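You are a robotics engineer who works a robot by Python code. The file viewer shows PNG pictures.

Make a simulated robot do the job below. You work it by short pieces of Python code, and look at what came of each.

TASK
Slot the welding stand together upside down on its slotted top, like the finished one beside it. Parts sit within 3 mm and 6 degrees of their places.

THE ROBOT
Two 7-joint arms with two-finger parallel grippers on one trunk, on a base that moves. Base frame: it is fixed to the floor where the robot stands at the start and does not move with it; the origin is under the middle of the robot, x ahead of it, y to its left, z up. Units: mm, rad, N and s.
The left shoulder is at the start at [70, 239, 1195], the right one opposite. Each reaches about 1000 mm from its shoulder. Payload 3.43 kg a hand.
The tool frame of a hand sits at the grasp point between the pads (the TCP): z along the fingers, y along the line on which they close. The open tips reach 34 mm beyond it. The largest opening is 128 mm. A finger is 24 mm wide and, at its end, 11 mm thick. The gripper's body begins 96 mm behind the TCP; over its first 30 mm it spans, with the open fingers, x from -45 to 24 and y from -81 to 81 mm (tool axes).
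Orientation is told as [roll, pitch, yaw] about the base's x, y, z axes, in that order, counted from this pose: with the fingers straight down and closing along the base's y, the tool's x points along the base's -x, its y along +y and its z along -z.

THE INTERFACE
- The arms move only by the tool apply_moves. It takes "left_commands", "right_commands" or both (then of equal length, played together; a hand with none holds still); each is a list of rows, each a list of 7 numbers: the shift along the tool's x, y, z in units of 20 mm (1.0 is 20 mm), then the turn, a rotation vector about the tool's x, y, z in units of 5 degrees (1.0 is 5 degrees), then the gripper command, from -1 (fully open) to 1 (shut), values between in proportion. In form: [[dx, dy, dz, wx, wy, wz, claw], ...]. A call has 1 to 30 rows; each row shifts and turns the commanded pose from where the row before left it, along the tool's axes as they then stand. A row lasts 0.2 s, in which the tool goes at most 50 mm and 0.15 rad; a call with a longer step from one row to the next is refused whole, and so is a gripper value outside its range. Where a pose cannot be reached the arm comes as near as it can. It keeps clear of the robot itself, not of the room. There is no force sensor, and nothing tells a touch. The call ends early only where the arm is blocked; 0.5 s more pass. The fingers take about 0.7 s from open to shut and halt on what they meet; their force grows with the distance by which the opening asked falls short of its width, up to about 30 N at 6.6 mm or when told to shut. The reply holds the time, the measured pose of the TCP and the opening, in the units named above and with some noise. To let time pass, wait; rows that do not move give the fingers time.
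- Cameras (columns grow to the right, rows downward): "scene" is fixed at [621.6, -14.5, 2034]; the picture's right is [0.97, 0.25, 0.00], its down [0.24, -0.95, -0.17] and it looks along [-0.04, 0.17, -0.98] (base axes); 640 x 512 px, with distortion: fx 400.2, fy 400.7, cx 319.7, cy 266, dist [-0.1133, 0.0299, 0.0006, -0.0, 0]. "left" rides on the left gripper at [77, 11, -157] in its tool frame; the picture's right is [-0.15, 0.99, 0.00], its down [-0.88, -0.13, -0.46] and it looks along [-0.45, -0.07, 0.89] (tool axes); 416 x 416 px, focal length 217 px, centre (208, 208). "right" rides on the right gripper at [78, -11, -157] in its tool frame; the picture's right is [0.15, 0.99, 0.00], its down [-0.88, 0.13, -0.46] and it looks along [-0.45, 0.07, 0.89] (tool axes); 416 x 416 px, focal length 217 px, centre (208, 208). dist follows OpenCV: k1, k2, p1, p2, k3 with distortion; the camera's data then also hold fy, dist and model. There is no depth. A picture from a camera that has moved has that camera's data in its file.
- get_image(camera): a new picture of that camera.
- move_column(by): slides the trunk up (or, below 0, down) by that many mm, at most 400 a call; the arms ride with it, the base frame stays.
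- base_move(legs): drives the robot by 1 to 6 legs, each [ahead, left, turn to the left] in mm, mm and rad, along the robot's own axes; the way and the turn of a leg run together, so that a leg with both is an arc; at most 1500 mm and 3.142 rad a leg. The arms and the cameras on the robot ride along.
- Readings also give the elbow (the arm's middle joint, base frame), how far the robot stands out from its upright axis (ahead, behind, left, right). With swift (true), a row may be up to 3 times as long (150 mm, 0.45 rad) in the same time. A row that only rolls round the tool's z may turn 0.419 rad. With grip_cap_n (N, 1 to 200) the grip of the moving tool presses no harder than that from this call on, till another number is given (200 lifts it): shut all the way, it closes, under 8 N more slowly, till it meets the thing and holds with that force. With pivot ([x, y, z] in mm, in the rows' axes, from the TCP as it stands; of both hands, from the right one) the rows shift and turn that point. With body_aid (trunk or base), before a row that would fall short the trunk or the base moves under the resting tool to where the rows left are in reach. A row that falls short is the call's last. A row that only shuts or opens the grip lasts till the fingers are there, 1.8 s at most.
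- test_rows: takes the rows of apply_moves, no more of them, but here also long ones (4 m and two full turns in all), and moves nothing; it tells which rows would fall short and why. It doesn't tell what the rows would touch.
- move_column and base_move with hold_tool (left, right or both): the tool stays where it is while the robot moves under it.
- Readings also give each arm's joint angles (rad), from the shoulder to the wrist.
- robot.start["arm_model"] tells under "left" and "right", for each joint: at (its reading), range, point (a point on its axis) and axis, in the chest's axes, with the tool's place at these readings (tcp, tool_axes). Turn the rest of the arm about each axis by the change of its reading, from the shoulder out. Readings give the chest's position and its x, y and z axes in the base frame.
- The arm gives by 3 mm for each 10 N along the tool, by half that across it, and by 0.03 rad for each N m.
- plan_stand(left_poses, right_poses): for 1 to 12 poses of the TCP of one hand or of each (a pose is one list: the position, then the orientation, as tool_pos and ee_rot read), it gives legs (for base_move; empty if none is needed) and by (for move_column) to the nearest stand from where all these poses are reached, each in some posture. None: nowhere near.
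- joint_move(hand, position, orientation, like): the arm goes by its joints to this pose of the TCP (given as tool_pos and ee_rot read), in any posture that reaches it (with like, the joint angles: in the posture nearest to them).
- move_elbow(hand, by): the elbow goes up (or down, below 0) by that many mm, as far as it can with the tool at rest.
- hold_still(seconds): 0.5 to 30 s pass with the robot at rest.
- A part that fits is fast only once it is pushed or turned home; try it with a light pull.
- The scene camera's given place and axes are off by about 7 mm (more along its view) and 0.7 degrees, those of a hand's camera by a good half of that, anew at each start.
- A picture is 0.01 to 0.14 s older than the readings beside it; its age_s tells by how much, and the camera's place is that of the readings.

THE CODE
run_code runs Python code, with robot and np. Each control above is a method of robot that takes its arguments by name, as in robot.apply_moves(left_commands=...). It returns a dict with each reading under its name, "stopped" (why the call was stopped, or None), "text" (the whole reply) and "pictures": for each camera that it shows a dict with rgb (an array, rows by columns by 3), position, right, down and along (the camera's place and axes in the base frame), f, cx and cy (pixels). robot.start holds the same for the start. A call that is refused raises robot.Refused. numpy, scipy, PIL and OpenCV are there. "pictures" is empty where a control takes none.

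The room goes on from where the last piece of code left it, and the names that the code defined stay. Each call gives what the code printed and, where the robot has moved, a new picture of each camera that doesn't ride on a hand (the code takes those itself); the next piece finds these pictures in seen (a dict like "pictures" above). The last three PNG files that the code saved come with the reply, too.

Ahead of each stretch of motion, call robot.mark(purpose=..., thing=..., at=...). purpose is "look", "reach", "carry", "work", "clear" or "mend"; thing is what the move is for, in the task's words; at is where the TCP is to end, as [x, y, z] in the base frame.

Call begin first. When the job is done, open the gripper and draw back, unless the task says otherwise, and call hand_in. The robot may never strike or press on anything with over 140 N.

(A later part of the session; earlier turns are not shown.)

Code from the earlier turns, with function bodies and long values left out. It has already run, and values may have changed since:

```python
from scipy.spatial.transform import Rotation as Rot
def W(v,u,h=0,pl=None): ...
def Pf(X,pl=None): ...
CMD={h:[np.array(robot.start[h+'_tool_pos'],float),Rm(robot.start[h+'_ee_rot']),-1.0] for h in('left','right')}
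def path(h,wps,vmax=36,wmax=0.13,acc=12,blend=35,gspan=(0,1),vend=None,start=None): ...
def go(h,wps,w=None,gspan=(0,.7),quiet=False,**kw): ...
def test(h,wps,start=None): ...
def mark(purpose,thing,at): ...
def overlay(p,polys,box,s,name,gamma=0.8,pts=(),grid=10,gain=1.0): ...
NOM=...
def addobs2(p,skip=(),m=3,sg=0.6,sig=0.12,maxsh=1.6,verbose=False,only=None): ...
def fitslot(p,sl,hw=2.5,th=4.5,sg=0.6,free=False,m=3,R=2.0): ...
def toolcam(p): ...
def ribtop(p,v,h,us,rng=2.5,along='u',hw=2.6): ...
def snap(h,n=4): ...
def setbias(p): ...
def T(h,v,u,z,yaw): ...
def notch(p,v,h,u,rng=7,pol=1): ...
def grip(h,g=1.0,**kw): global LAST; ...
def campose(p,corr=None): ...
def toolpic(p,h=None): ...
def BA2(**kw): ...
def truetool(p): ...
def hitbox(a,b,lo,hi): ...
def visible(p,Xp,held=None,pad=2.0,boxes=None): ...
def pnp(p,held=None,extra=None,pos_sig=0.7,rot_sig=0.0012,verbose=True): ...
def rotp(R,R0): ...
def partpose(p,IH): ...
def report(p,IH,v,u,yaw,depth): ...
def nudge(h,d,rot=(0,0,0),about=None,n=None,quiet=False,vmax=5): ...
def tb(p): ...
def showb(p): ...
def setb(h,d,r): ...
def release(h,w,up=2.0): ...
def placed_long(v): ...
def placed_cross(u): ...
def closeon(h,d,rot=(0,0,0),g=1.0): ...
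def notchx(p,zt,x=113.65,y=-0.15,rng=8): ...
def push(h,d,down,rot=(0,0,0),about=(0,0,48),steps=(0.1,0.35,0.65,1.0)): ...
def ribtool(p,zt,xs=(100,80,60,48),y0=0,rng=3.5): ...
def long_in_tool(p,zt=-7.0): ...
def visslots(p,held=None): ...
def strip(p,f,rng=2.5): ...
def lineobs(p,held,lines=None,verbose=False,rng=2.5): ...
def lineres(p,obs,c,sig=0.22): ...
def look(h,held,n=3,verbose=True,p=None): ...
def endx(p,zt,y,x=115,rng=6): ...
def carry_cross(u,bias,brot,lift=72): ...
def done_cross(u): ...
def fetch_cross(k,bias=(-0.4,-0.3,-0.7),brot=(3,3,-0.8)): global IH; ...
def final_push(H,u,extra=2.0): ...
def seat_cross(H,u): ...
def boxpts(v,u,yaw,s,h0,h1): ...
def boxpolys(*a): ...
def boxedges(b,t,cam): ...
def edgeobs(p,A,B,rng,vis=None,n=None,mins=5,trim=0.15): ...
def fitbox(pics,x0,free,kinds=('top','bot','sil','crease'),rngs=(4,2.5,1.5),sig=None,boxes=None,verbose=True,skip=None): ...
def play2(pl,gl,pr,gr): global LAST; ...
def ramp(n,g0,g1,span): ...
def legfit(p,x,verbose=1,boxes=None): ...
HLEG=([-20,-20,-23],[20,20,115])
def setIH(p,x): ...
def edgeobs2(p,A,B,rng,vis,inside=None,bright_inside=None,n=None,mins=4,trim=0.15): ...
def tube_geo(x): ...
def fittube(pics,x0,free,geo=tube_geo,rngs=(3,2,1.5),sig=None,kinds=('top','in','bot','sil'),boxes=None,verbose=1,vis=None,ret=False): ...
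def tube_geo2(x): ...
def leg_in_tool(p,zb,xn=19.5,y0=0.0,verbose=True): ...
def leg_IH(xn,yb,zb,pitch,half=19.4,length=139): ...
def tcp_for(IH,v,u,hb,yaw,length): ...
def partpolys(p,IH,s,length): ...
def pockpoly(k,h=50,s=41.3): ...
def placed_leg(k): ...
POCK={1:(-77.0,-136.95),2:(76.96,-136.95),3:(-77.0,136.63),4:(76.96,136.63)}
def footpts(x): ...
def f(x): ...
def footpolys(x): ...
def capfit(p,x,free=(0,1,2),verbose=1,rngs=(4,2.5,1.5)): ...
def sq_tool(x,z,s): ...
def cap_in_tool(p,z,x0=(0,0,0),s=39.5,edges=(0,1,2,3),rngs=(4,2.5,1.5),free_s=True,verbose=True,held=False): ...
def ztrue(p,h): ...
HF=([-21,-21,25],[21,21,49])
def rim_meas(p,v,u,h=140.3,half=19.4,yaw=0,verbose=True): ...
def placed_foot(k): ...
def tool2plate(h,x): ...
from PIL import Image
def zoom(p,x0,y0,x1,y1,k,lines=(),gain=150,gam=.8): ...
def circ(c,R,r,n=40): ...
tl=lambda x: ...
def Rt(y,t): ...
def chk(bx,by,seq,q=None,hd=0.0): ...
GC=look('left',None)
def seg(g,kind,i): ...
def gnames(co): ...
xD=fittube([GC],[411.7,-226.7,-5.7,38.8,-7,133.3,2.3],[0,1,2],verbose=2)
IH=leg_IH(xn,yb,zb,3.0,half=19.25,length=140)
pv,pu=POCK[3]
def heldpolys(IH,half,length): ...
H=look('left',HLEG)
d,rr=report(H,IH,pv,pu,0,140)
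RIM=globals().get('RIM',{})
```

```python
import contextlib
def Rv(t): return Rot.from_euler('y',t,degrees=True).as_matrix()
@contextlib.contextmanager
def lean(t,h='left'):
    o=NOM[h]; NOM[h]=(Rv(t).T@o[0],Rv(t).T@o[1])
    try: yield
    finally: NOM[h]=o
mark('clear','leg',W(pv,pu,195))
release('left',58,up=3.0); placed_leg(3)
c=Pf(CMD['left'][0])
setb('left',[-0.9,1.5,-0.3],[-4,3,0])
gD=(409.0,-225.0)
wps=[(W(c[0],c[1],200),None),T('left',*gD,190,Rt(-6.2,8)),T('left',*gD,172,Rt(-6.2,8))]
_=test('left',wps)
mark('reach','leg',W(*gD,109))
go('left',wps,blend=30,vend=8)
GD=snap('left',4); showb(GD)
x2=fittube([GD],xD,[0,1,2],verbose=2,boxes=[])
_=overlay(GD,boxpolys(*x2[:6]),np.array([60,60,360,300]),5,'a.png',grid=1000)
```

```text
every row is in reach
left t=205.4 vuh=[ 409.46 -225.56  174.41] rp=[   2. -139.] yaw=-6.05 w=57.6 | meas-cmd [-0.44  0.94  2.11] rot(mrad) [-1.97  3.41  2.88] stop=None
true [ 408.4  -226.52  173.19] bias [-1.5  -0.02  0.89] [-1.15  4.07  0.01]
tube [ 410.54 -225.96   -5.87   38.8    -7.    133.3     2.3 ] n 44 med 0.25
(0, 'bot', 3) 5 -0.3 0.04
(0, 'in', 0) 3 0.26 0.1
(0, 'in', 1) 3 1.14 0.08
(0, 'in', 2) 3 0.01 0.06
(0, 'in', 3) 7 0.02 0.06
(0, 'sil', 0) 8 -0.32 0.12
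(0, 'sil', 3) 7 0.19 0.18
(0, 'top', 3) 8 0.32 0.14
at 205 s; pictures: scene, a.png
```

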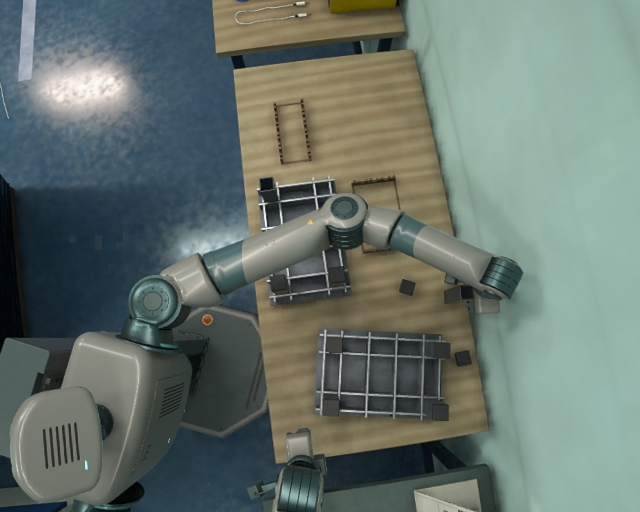

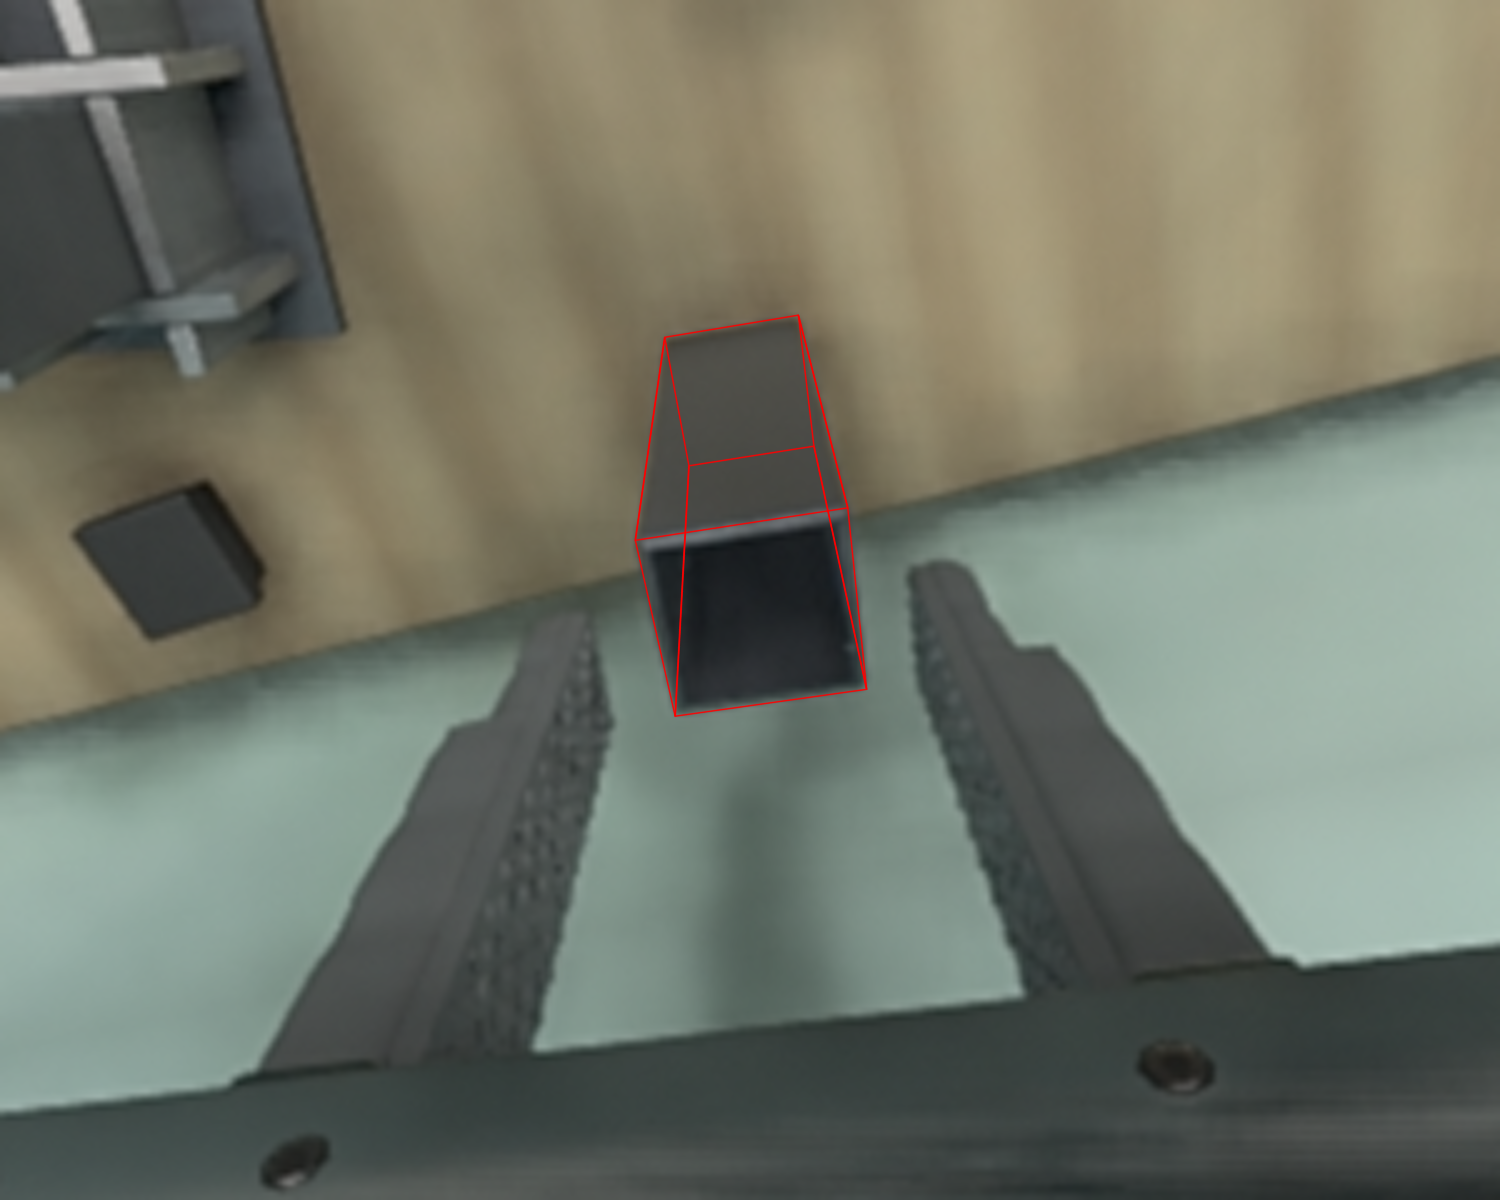

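```python
setb('left',[-1.3,0.6,0.2],[-2,3.5,0])
go('left',[T('left',408.6,-225.8,109,Rt(-6.0,8))],vend=7)
GD2=snap('left',4); showb(GD2)
zb=np.mean([Pf(truetool(GD2)[0])[2],Pf(GD2['tool'][0])[2]-1.4])+7; print('zb',zb)
with lean(8): print(leg_in_tool(GD2,zb,17.5))
x2=fittube([GD2],x2,[0,1,2],verbose=2,boxes=[])
_=overlay(GD2,boxpolys(*x2[:6]),np.array([110,70,320,300]),6,'a.png',grid=1000)
```

```text
left t=206.8 vuh=[ 409.85 -225.93  109.61] rp=[   2. -139.] yaw=-6.05 w=57.6 | meas-cmd [-0.05  0.47  0.81] rot(mrad) [ 0.04  3.92 -0.61] stop=None
true [ 408.99 -227.14  108.77] bias [-0.91 -0.74 -0.03] [-1.59  4.29 -3.97]
zb 115.49451827034203
  side -1 [-18.68 -19.04 -18.98 -18.91 -18.98 -18.83 -18.74 -18.79]
  side 1 [19.58 19.68 19.58 19.33 19.16 19.29 19.46 19.71]
  bottom [16.86 16.81 16.98 16.87 16.99 16.89 17.06 16.99 17.08] slope mrad 7.1
(np.float64(16.979521059192194), np.float64(0.3254152584819412), np.float64(38.38775475075596))
tube [ 410.4  -226.67   -5.85   38.8    -7.    133.3     2.3 ] n 67 med 0.32
(0, 'bot', 3) 6 -0.92 0.04
(0, 'in', 0) 7 -0.08 0.04
(0, 'in', 1) 9 -0.09 0.3
(0, 'in', 2) 6 -0.08 0.25
(0, 'in', 3) 10 -0.06 0.08
(0, 'sil', 0) 10 -0.42 0.11
(0, 'sil', 3) 9 0.4 0.16
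(0, 'top', 3) 10 0.47 0.22
at 207 s; pictures: scene, a.png
```

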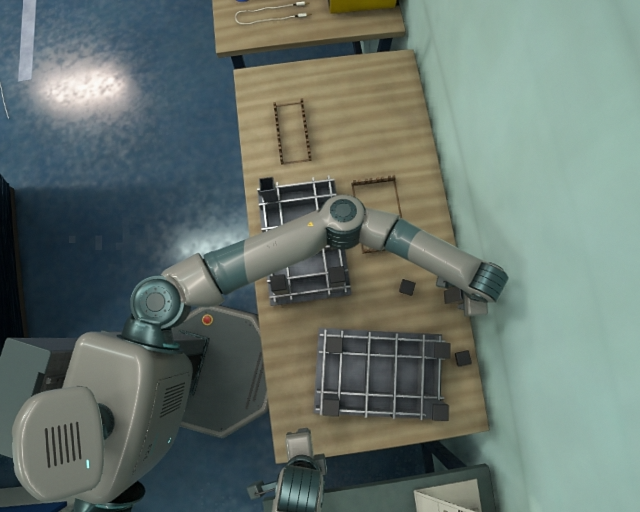

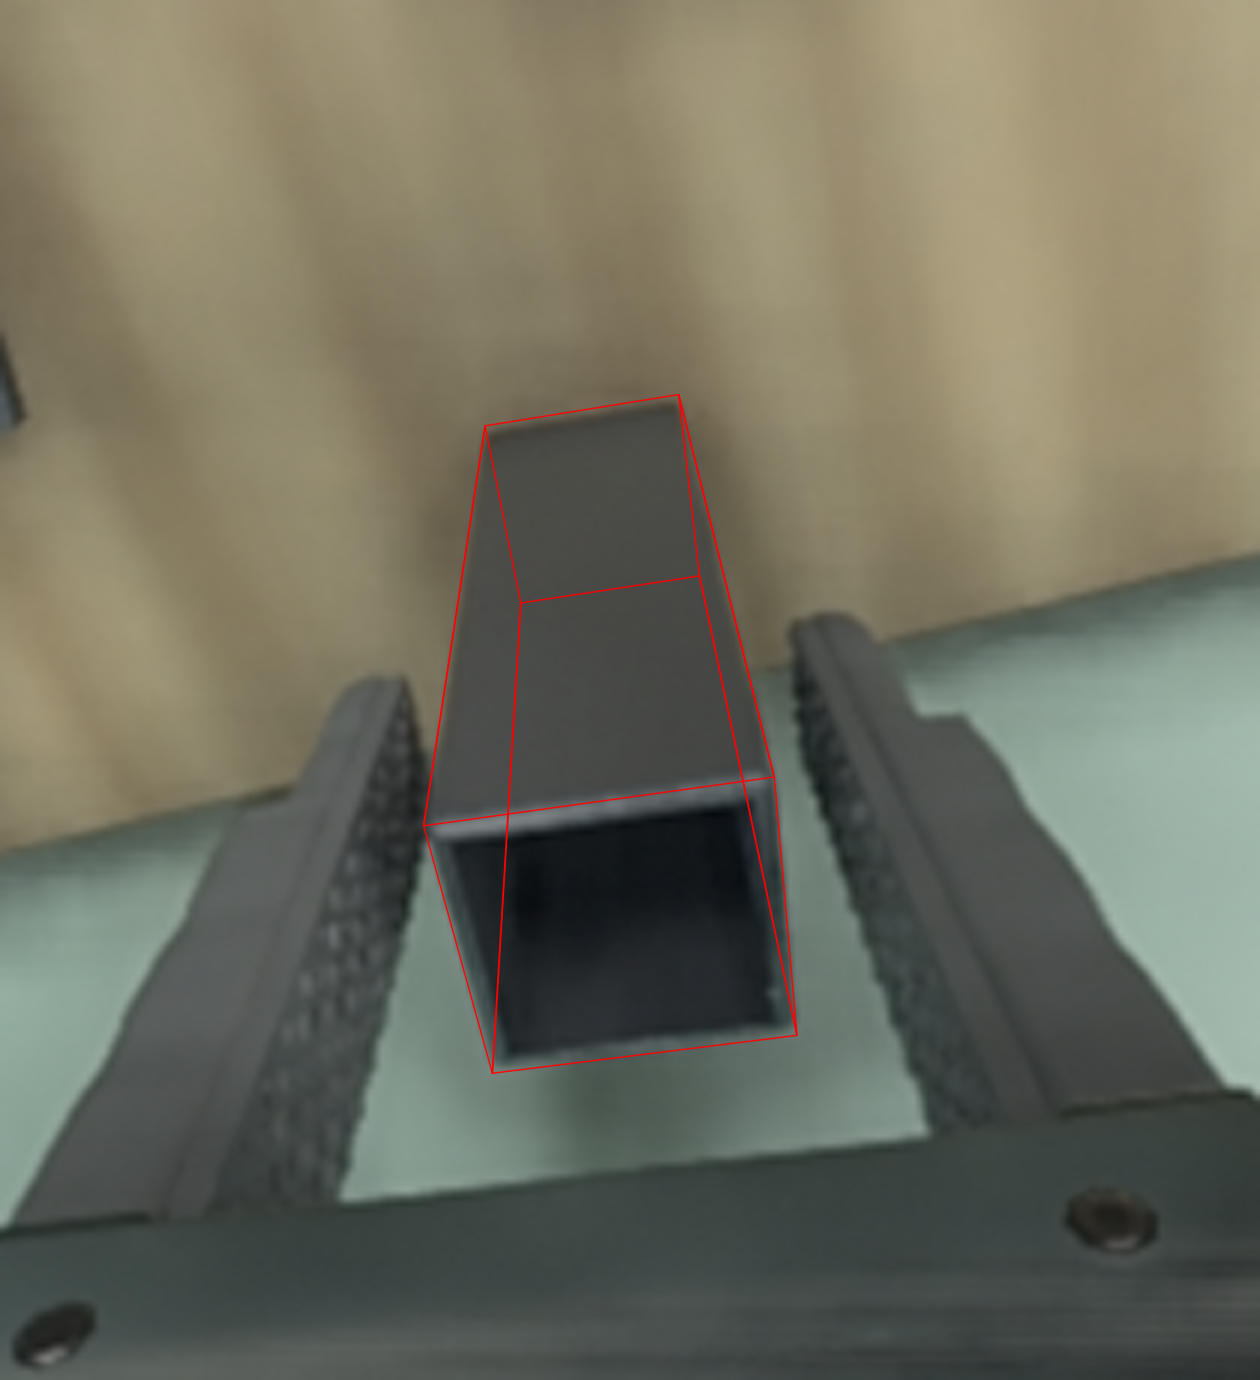

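```python
grip('left',1.0)
GD3=snap('left',6); showb(GD3)
zb=(zb+np.mean([Pf(truetool(GD3)[0])[2],Pf(GD3['tool'][0])[2]-1.4])+7)/2; print('zb',zb)
with lean(8): xn,yb,wd=leg_in_tool(GD3,zb,17.0); print(xn,yb,wd)
x3=fittube([GD3],x2,[0,1,2],verbose=2,boxes=[])
t_,R_=truetool(GD3); V_=R_@Rv(8); print('leg axis in virtual tool (top, bottom)',V_.T@(W(x3[0],x3[1],133)-t_),V_.T@(W(x3[0],x3[1],-7)-t_))
IHv=leg_IH(xn,yb,zb,0.0,half=19.25,length=140); IH=[Rv(8)@IHv[0],Rv(8)@IHv[1]]
b=overlay(toolpic(GD3),heldpolys(IH,19.25,140),np.array([160,120,260,260]),8,'a.png',grid=1000,gamma=.6)
```

```text
left t=208.3 vuh=[ 409.85 -225.93  109.41] rp=[   2. -140.] yaw=-6.05 w=40.0 | meas-cmd [-0.05  0.47  0.61] rot(mrad) [-0.07  2.92 -0.62] stop=None
true [ 409.04 -227.09  108.57] bias [-0.86 -0.69 -0.23] [-2.11  3.39 -3.07]
zb 115.39384157551753
  side -1 [-18.76 -18.91 -19.06 -19.41 -19.28 -19.27 -19.21 -19.28]
  side 1 [19.22 19.37 19.37 19.36 19.18 19.21 19.2  19.12]
  bottom [17.05 17.02 17.22 17.13 17.14 17.05 17.17 17.08 17.25] slope mrad 3.7
17.128097155741628 -0.010097585519176278 38.45489393541864
tube [ 410.12 -227.21   -6.06   38.8    -7.    133.3     2.3 ] n 55 med 0.4
(0, 'bot', 3) 6 -1.05 0.07
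(0, 'in', 0) 2 -0.0 0.02
(0, 'in', 1) 9 0.27 0.29
(0, 'in', 2) 2 -0.1 0.36
(0, 'in', 3) 10 -0.0 0.06
(0, 'sil', 0) 8 -0.54 0.09
(0, 'sil', 3) 8 0.35 0.14
(0, 'top', 3) 10 0.49 0.2
leg axis in virtual tool (top, bottom) [ -1.08   0.   -24.43] [ -1.07   0.02 115.57]
at 208 s; pictures: scene, a.png
```

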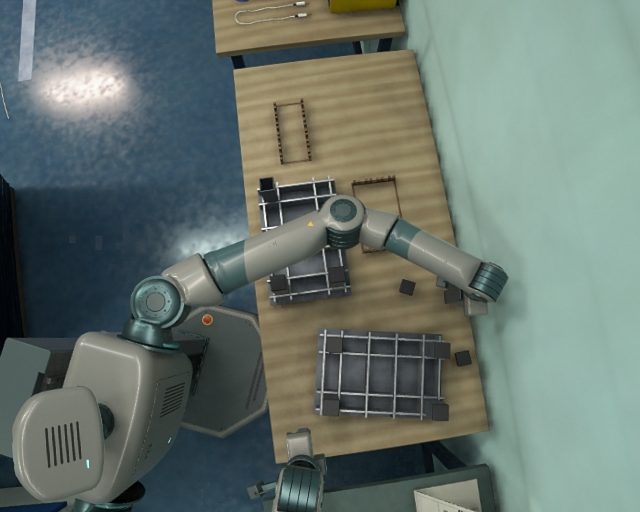

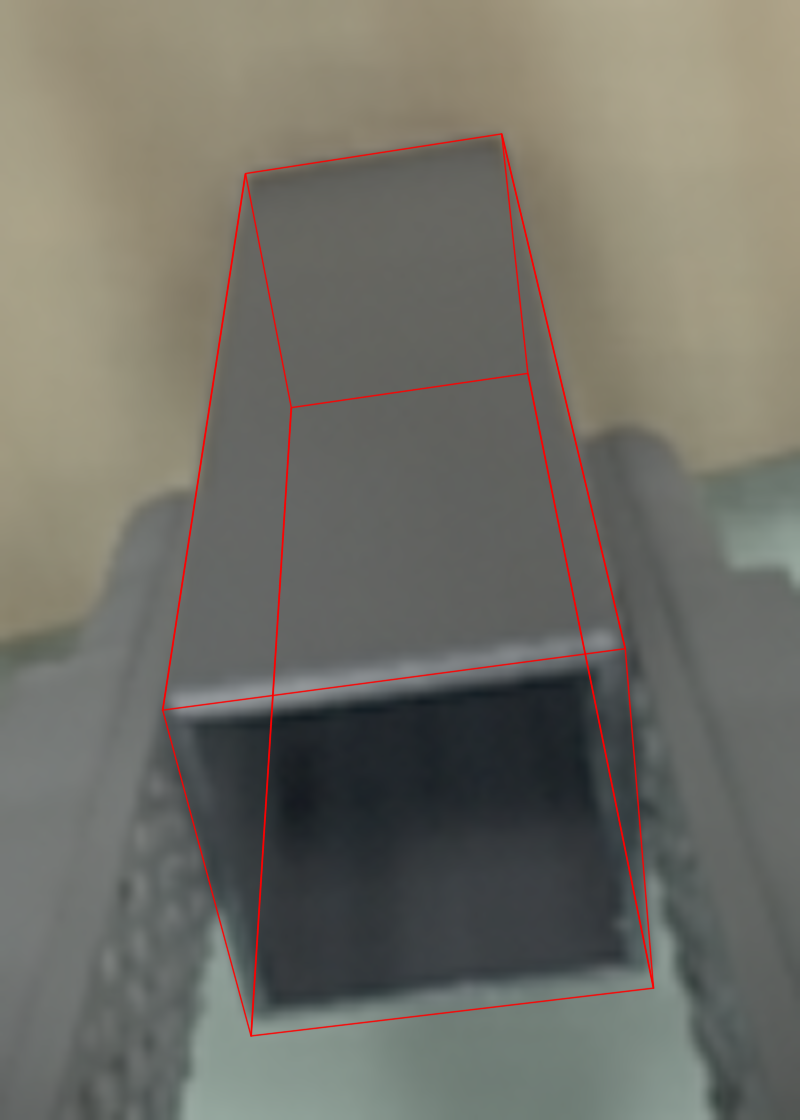

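```python
IHv=leg_IH(xn+0.15,yb,zb,5.5,half=19.25,length=140); IH=[Rv(8)@IHv[0],Rv(8)@IHv[1]]
HLEG8=([-25,-20,-27],[37,20,118])
pv,pu=POCK[4]; c=Pf(CMD['left'][0])
setb('left',[-0.6,0.3,0],[-3,3.5,0])
tp_,R_=tcp_for(IH,pv,pu,54.5,0,140); print(tp_)
wps=[(W(c[0]-3,c[1],192),None),T('left',tp_[0],tp_[1],192,R_),T('left',*tp_,R_)]
_=test('left',wps)
mark('carry','leg',W(*tp_))
go('left',wps,blend=40,vend=6)
H=look('left',HLEG8); d,rr=report(H,IH,pv,pu,0,140); showb(H)
pk=lambda k:np.array([W(POCK[k][0]+a,POCK[k][1]+b,50) for a,b in((-20.6,-20.6),(20.6,-20.6),(20.6,20.6),(-20.6,20.6))])
a=overlay(H,[pk(4)],np.array([120,60,300,270]),5,None,grid=1000)
b=overlay(toolpic(H),heldpolys(IH,19.25,140),np.array([120,60,300,270]),5,None,grid=1000,gamma=.6)
Image.fromarray(np.hstack([a,b])).save('a.png')
```

```text
[ 75.62 136.64 169.9 ]
every row is in reach
left t=213.3 vuh=[ 75.45 136.63 171.21] rp=[  -3. -138.] yaw=0.37 w=40.0 | meas-cmd [-0.78  0.29  1.31] rot(mrad) [-5.97 -0.39  5.97] stop=None
pnp slots [] rms 0.25 dc [-0.12  0.73  0.69 -0.73  0.09  0.01]
lines [('u', -53.88, 6, -53.83), ('u', 53.82, 9, 53.84), ('u', 100.1, 7, 99.97), ('v', -37.75, 7, -37.87), ('v', 113.25, 5, 113.32), ('v', 160.02, 5, 160.05), ('v', 37.95, 8, 37.98)]
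part bottom off [-0.99 -0.95 54.67] top [ 75.58 135.99 194.66] rot mrad [-2.27 -2.73  3.84]
true [ 74.31 135.94 170.06] bias [-1.91 -0.4   0.16] [-5.28  0.76  3.83]
at 213 s; pictures: scene, a.png
```

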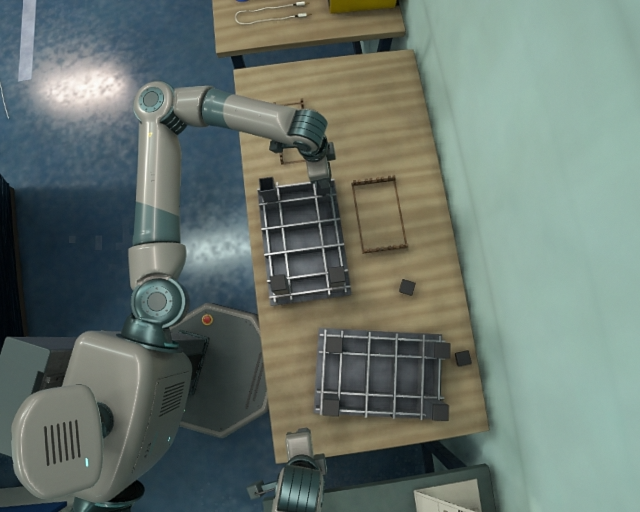

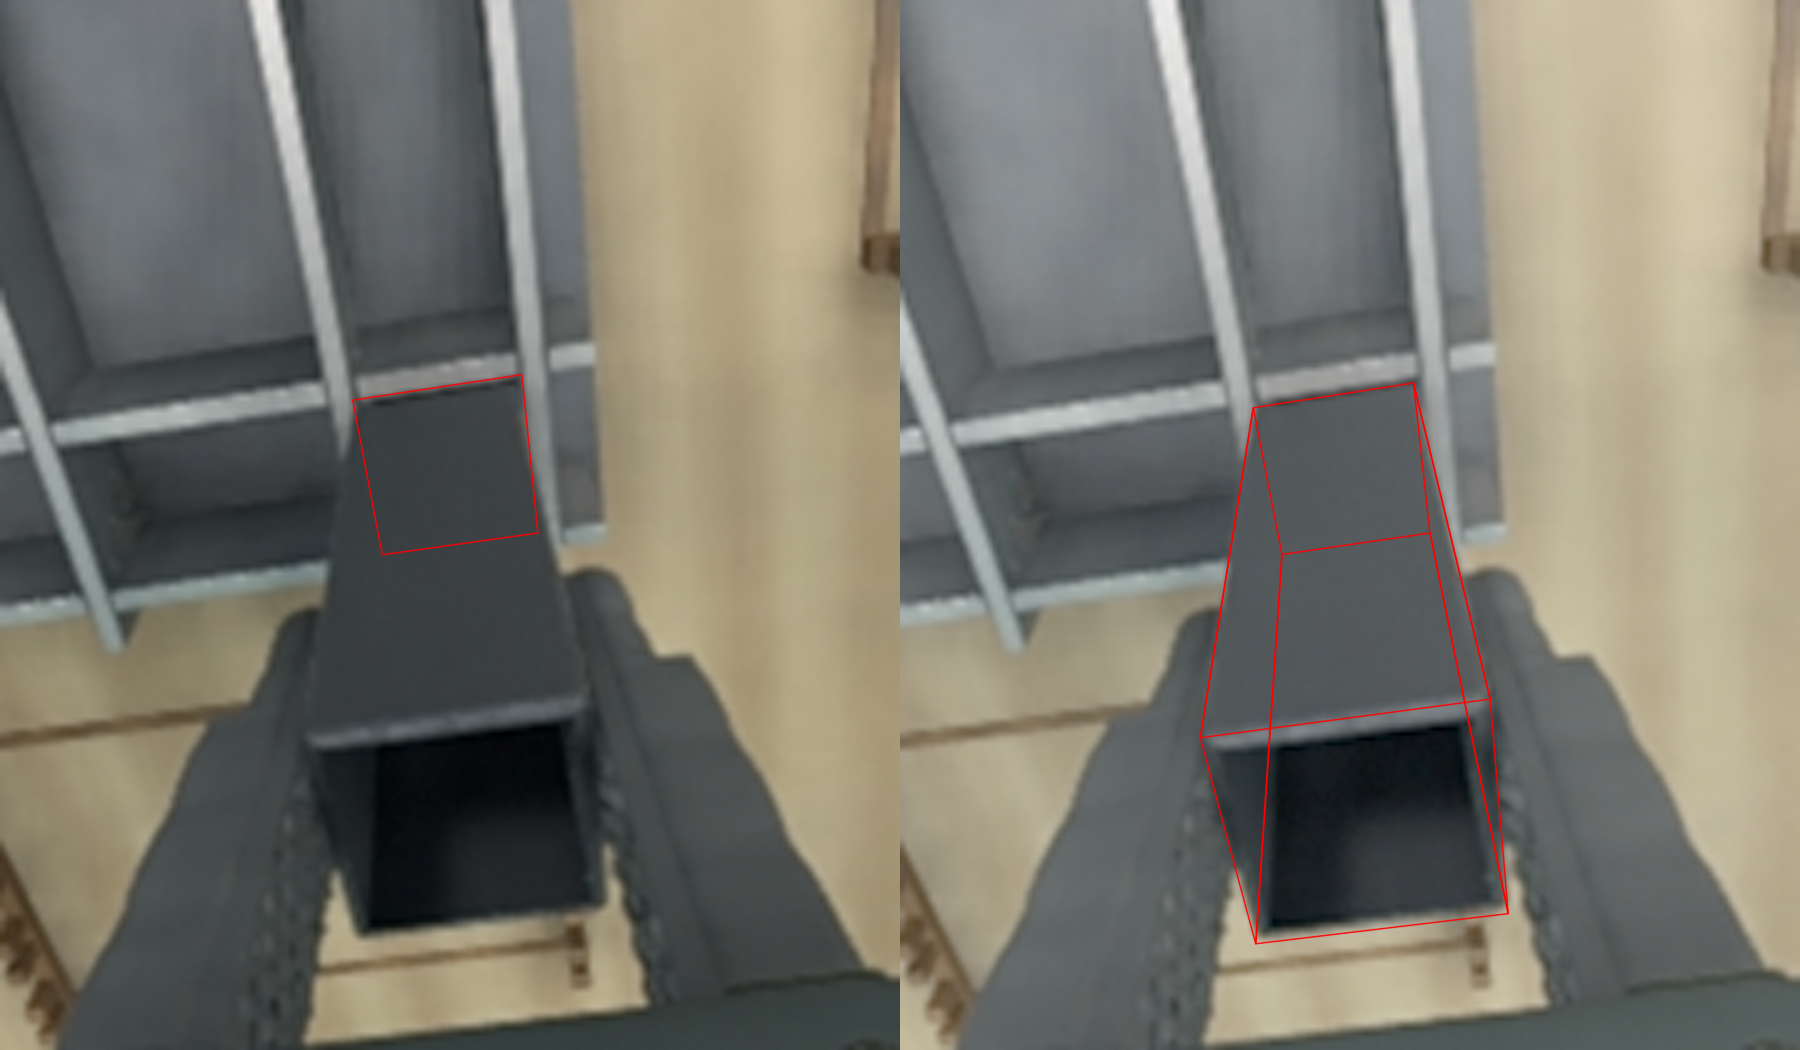

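```python
nudge('left',[1.1,1.1,-2.0])
H=look('left',HLEG8); d,rr=report(H,IH,pv,pu,0,140); showb(H)
```

```text
left t=213.9 vuh=[ 77.07 138.77 170.11] rp=[  -3. -138.] yaw=0.37 w=40.0 | meas-cmd [-0.25  1.33  2.21] rot(mrad) [-5.97 -0.39  5.97] stop=None
pnp slots [] rms 0.31 dc [-0.58  0.38 -0.14  0.21 -0.09  0.36]
lines [('u', -53.88, 6, -53.79), ('u', 53.82, 9, 53.83), ('u', 100.1, 8, 99.99), ('v', -37.75, 7, -37.87), ('v', 113.25, 5, 113.33), ('v', 160.02, 5, 160.01), ('v', 37.95, 8, 38.03)]
part bottom off [ 0.78  0.5  52.68] top [ 77.32 137.68 192.68] rot mrad [-3.89 -3.03  3.94]
true [ 76.06 137.59 168.08] bias [-1.27  0.15  0.18] [-6.9   0.47  3.93]
at 214 s; pictures: scene
```

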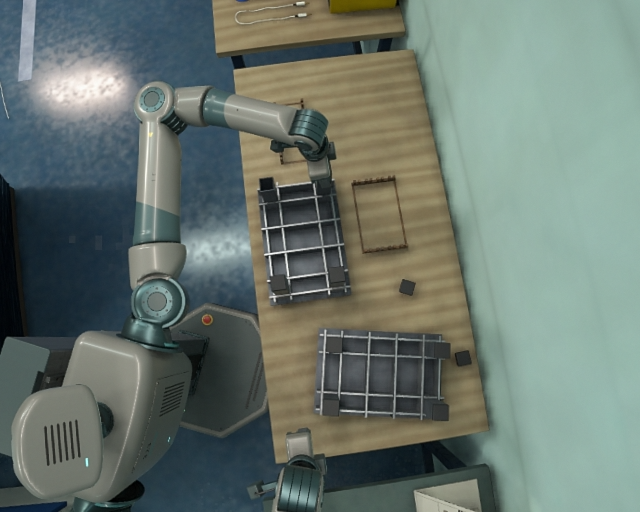

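```python
mark('work','leg',W(pv-1.3,pu,117))
push('left',[-0.6,-0.45],8.2,steps=(.1,.35,.68,1))
H=look('left',HLEG8); d,rr=report(H,IH,pv,pu,0,140); showb(H)
b=overlay(toolpic(H),heldpolys(IH,19.25,140),np.array([160,120,260,260]),8,'a.png',grid=1000,gamma=.6)
```

```text
left t=215.2 vuh=[ 75.64 138.71 160.11] rp=[  -3. -138.] yaw=0.37 w=40.0 | meas-cmd [-1.08  1.71  0.41] rot(mrad) [-5.97 -0.39  5.97] stop=None
pnp slots [] rms 0.39 dc [ 0.41  0.04 -0.34  0.38  0.59 -0.95]
lines [('u', -53.88, 6, -53.77), ('u', 53.82, 9, 53.85), ('u', 100.1, 8, 99.97), ('v', -37.75, 7, -37.86), ('v', 113.25, 5, 113.31), ('v', 160.02, 5, 160.0), ('v', 37.95, 7, 38.0)]
part bottom off [-0.15 -0.35 43.57] top [ 76.37 136.74 183.57] rot mrad [-3.29 -3.12  3.42]
true [ 75.11 136.67 158.97] bias [-1.61 -0.32 -0.73] [-6.29  0.37  3.41]
at 215 s; pictures: scene, a.png
```

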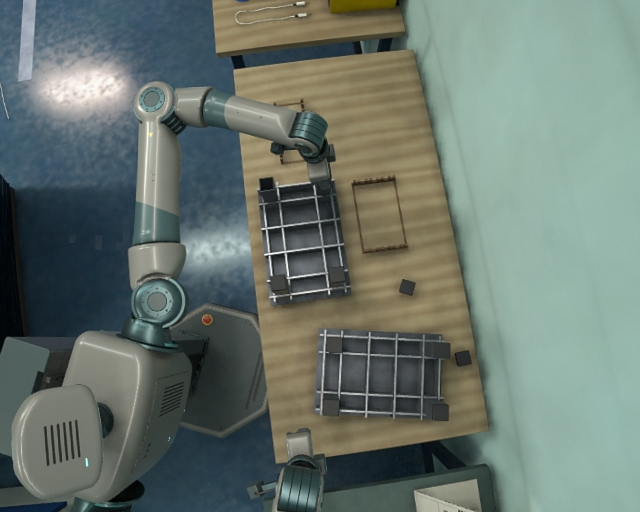

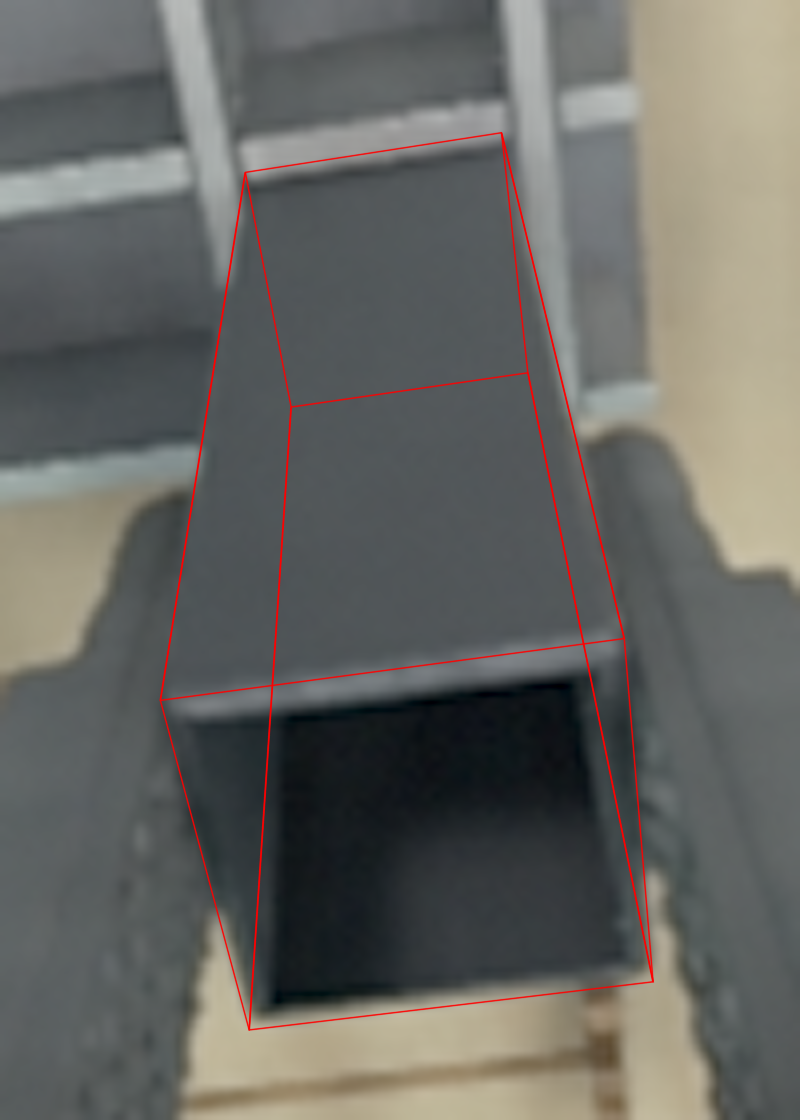

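```python
push('left',[0.3,0.1],d[2]+2.3,steps=(.1,.28,.48,.68,.84,.94,1))
H=look('left',HLEG8); d,rr=report(H,IH,pv,pu,0,140); showb(H)
RIM[4]=fittube([H],[pv,pu,0,38.8,0,140.6,2.3],[0,1,2],kinds=('top','in'),verbose=2)
b=overlay(toolpic(H),heldpolys(IH,19.25,140),np.array([130,100,290,280]),7,'a.png',grid=1000,gamma=.6)
```

```text
left t=216.9 vuh=[ 75.95 137.61 117.71] rp=[   1. -139.] yaw=0.19 w=40.0 | meas-cmd [-1.07  0.52  3.88] rot(mrad) [-2.01 -1.38  3.51] stop=None
pnp slots [] rms 0.31 dc [-0.46  1.08  0.39 -0.47  0.14 -0.97]
lines [('u', -53.88, 4, -53.85), ('u', 53.82, 7, 53.84), ('u', 100.1, 7, 100.0), ('v', -37.75, 4, -37.81), ('v', 113.25, 5, 113.29), ('v', 160.02, 5, 160.05), ('v', 37.95, 7, 37.97)]
part bottom off [-0.11  0.49  1.87] top [ 76.17 136.82 141.87] rot mrad [ 2.13 -4.88  3.93]
true [ 74.95 136.88 117.27] bias [-2.07 -0.21  3.44] [-0.88 -1.39  3.93]
tube [ 77.1  135.67   1.15  38.8    0.   140.6    2.3 ] n 35 med 0.38
(0, 'in', 0) 1 1.49 0.0
(0, 'in', 1) 8 1.19 0.14
(0, 'in', 2) 6 0.07 0.43
(0, 'in', 3) 10 -0.25 0.17
(0, 'top', 3) 10 0.42 0.09
at 217 s; pictures: scene, a.png
```

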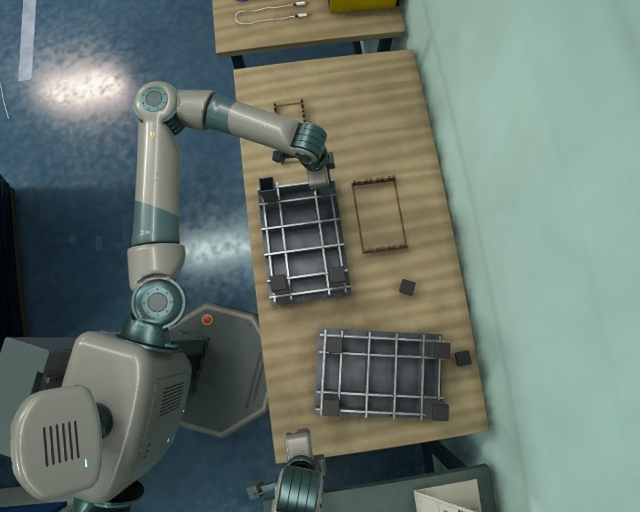

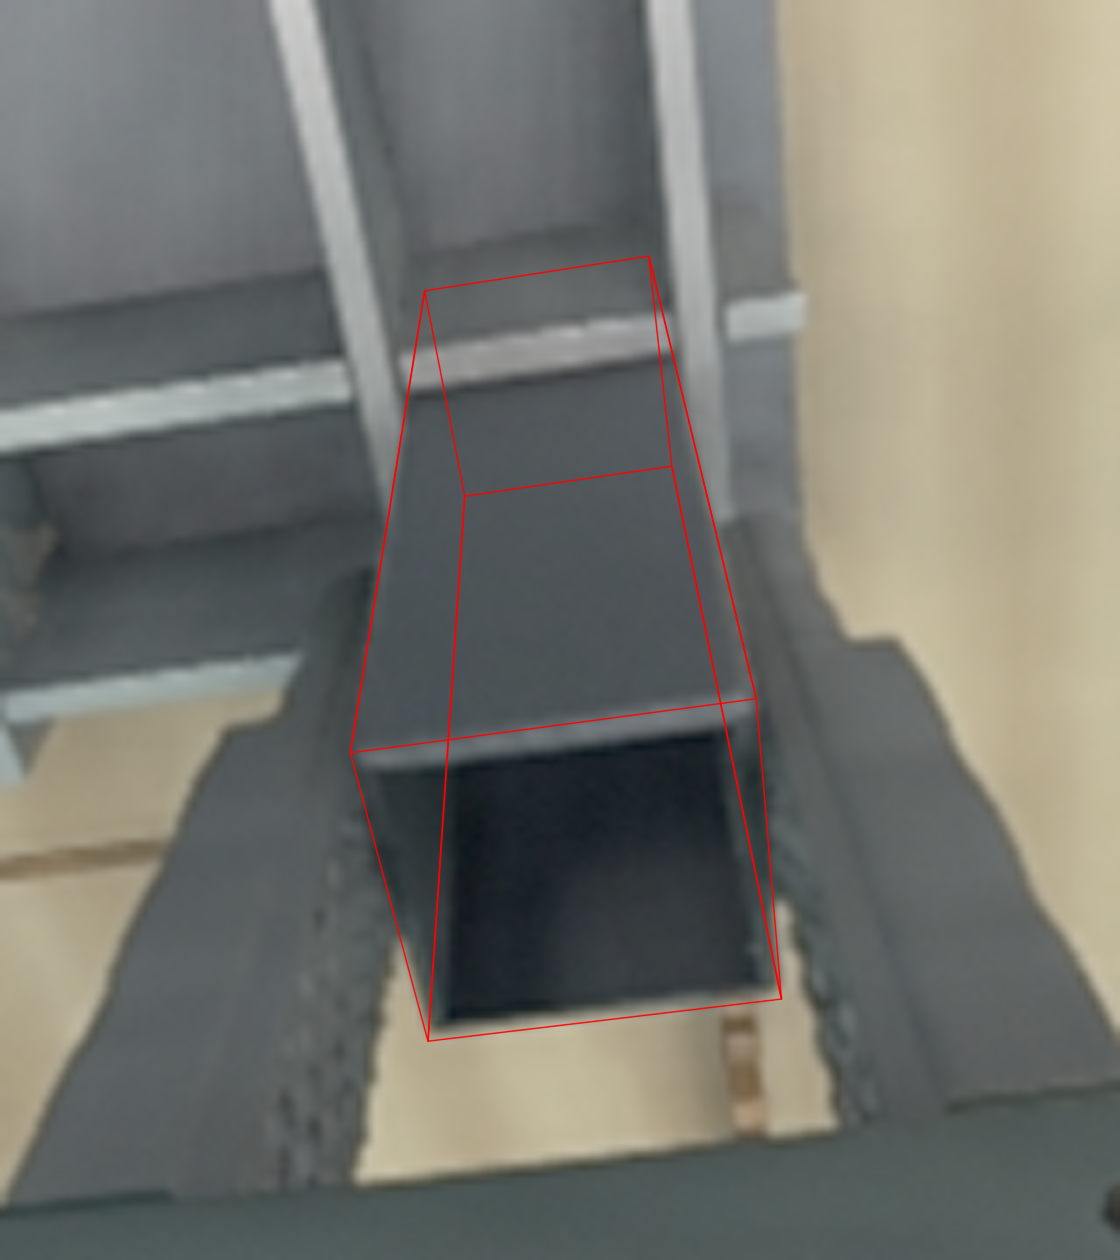

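```python
RIM[4]=np.array([76.5,136.7]); RIM[3]=np.array([-77.6,136.25])
xG=fitbox([GC],[283.2,-180.5,-25.1,39.4,5.3,13.3],[0,1,2],kinds=('top','bot','sil'),boxes=[],verbose=1)
xH=fitbox([GD],[410.2,-406.6,2.8,39.4,5.3,13.3],[0,1,2],kinds=('top','bot','sil'),boxes=[],verbose=1)
assert np.hypot(xG[0]-283.2,xG[1]+181)<4 and abs(xG[2]+25)<4
mark('clear','leg',W(pv,pu,195))
release('left',58,up=3.2); placed_leg(4)
c=Pf(CMD['left'][0])
setb('left',[-1.0,0.5,-0.2],[-3,3,0])
wps=[(W(c[0],c[1],205),None),T('left',xG[0],xG[1],150,xG[2]),T('left',xG[0],xG[1],40.6,xG[2])]
ps=path('left',wps,blend=30,vend=7); print(np.array([Pf(p[0]) for p in ps]).round(0)[:10].tolist())
_=test('left',wps)
mark('reach','foot',W(xG[0],xG[1],40.4))
go('left',wps,blend=30,vend=7)
GG=snap('left',5); showb(GG)
zc=ztrue(GG,'left')-13.3; print('zc',zc)
xc=cap_in_tool(GG,zc)
_=overlay(toolpic(GG),[sq_tool(xc,zc,xc[3])],np.array([130,110,290,260]),7,'a.png',grid=1000,gamma=.7)
```

```text
box [ 282.82 -181.18  -23.99   39.4     5.3    13.3 ] n 31 med 0.29
box [ 411.01 -407.11    4.21   39.4     5.3    13.3 ] n 26 med 0.11
[[77.0, 137.0, 125.0], [77.0, 137.0, 146.0], [77.0, 137.0, 177.0], [84.0, 127.0, 199.0], [101.0, 101.0, 199.0], [120.0, 71.0, 194.0], [139.0, 42.0, 189.0], [158.0, 12.0, 184.0], [177.0, -18.0, 178.0], [197.0, -47.0, 173.0]]
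every row is in reach
left t=222.2 vuh=[ 282.72 -180.73   41.91] rp=[ 1. -7.] yaw=-23.93 w=57.7 | meas-cmd [-1.11  0.95  1.11] rot(mrad) [-4.93 -3.8   1.  ] stop=None
true [ 281.76 -182.27   41.14] bias [-2.07 -0.59  0.34] [-5.02 -0.58 -2.57]
zc 27.31669804087421
cap x,y [-1.63  0.25] yaw deg 0.54 side 40.01 [(0, 9, np.float64(0.09)), (1, 9, np.float64(-0.2)), (2, 9, np.float64(0.15)), (3, 9, np.float64(-0.11))]
at 222 s; pictures: scene, a.png
```

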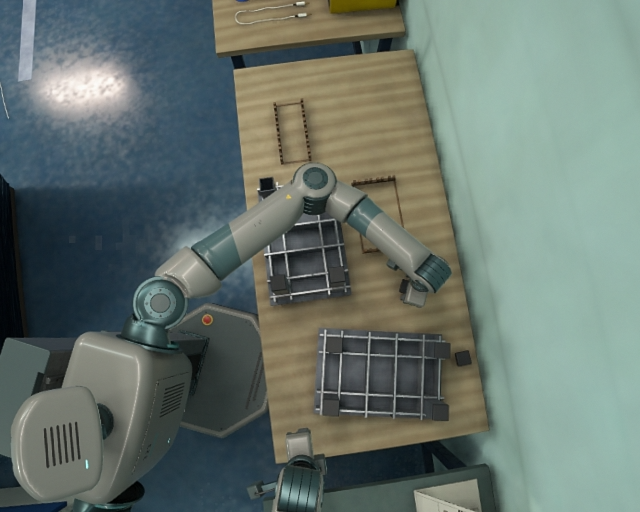

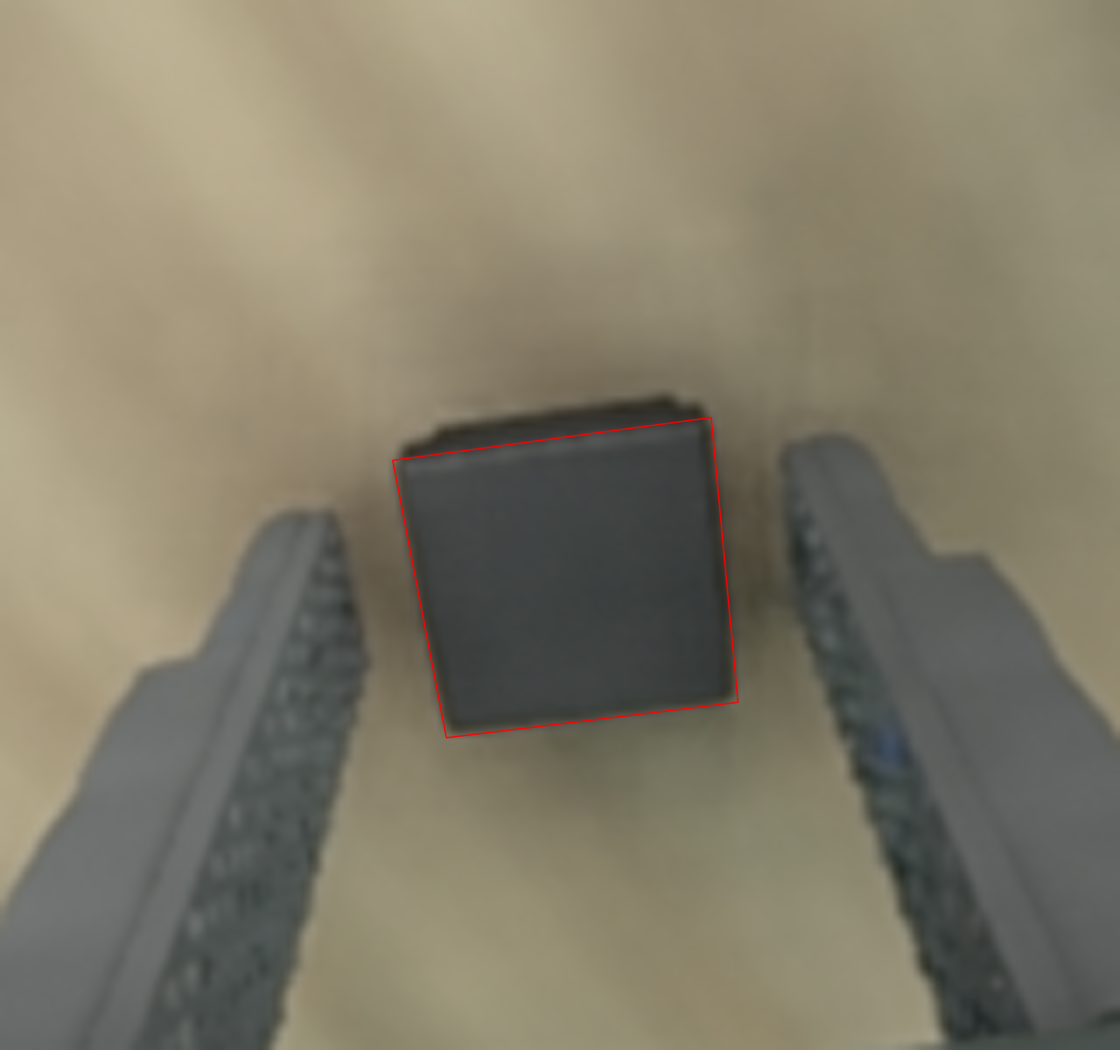

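```python
grip('left',1.0)
GG2=snap('left',5); showb(GG2)
zc=(zc+np.mean([Pf(truetool(GG2)[0])[2],Pf(GG2['tool'][0])[2]-1.4])-13.3)/2; print('zc',zc)
xc2=cap_in_tool(GG2,zc,xc[:3],s=40,held=True)
_=overlay(toolpic(GG2),[sq_tool(xc2,zc,xc2[3])],np.array([130,110,290,260]),7,'a.png',grid=1000,gamma=.7)
```

```text
left t=223.1 vuh=[ 283.15 -180.47   42.01] rp=[-4. -3.] yaw=-23.98 w=38.8 | meas-cmd [-0.68  1.21  1.21] rot(mrad) [-7.87  1.89 -0.01] stop=None
true [ 282.82 -181.75   40.5 ] bias [-1.01 -0.08 -0.3 ] [-6.97  1.15 -0.42]
zc 27.28747782033461
cap x,y [-1.84 -0.18] yaw deg 0.15 side 39.74 [(0, 9, np.float64(0.06)), (1, 4, np.float64(-0.09)), (2, 9, np.float64(0.0)), (3, 4, np.float64(-0.03))]
at 223 s; pictures: scene, a.png
```

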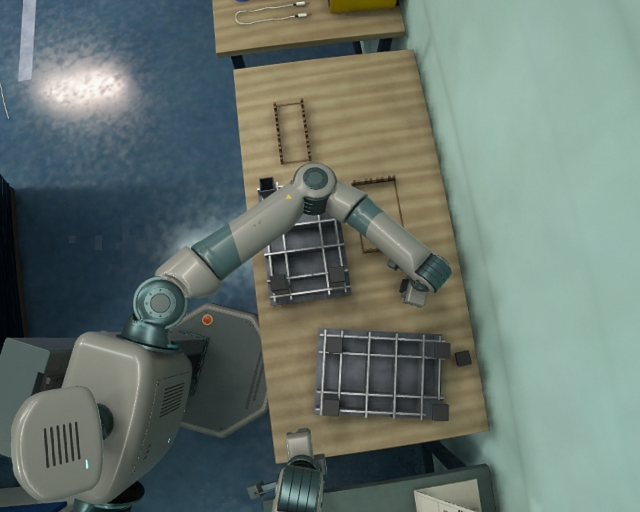

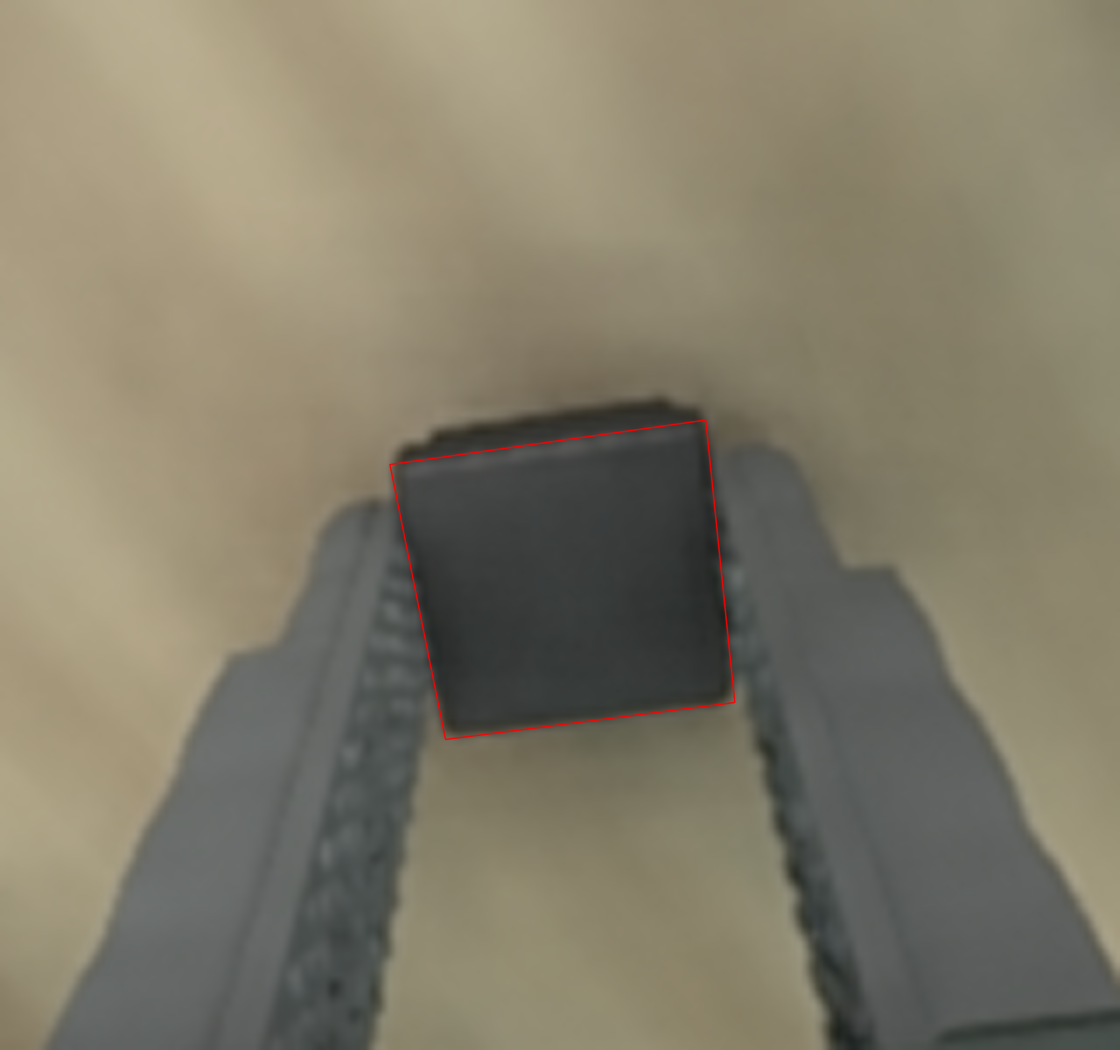

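```python
xc=xc2; IH=[np.array([xc[0],xc[1],zc]),np.eye(3)]
pv,pu=POCK[3]; tv,tu=-77.4,136.35; c=Pf(CMD['left'][0])
setb('left',[-0.5,-0.1,0.1],[-4,3,0])
tp_,R_=tcp_for(IH,tv,tu,145.0,0,20.3); print(tp_)
wps=[(W(c[0],c[1],170),None),T('left',tp_[0],tp_[1],208,R_),T('left',*tp_,R_)]
_=test('left',wps)
mark('carry','foot',W(*tp_))
go('left',wps,blend=50,vend=6)
H=look('left',HF); d,rr=report(H,IH,tv,tu,0,20.3); showb(H)
x=cap_in_tool(H,zc,xc[:3],s=40,held=True)
rc=rim_meas(H,tv,tu,h=140.6)
_=overlay(H,boxpolys(rc[0],rc[1],0,38.8,50,140.6),np.array([130,90,290,260]),7,'a.png',grid=1000,gamma=.6)
```

```text
[-79.24 136.53 192.59]
every row is in reach
left t=228.0 vuh=[-79.94 136.52 192.21] rp=[ 1. -3.] yaw=0.08 w=38.8 | meas-cmd [-1.2  -0.11 -0.27] rot(mrad) [-3.   -0.    1.38] stop=None
pnp slots [] rms 0.35 dc [-1.13 -0.6  -0.12 -0.07 -0.49  0.18]
lines [('u', -100.1, 9, -100.1), ('u', -53.88, 7, -53.8), ('u', 53.82, 2, 53.78), ('v', -113.75, 5, -113.88), ('v', -37.75, 7, -37.77), ('v', -160.15, 3, -160.11), ('v', 113.25, 2, 113.2), ('v', 37.95, 3, 38.18)]
part bottom off [ -0.99  -0.38 143.98] top [-78.43 135.93 164.28] rot mrad [ 2.36 -1.88  0.1 ]
true [-80.32 136.05 191.56] bias [-1.58 -0.59 -0.92] [-1.64  1.12  0.1 ]
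cap x,y [-1.86 -0.19] yaw deg 0.15 side 39.44 [(0, 9, np.float64(0.06)), (1, 4, np.float64(-0.33)), (2, 9, np.float64(0.05)), (3, 4, np.float64(-0.34))]
   side -1 [-17.14 -18.86 -19.12 -19.2  -19.13 -19.09 -19.14]
   side 1 [18.88 18.93 19.03 19.11 19.16 19.21 19.32]
rim centre [-77.68 136.4  140.6 ] width 38.23
at 228 s; pictures: scene, a.png
```

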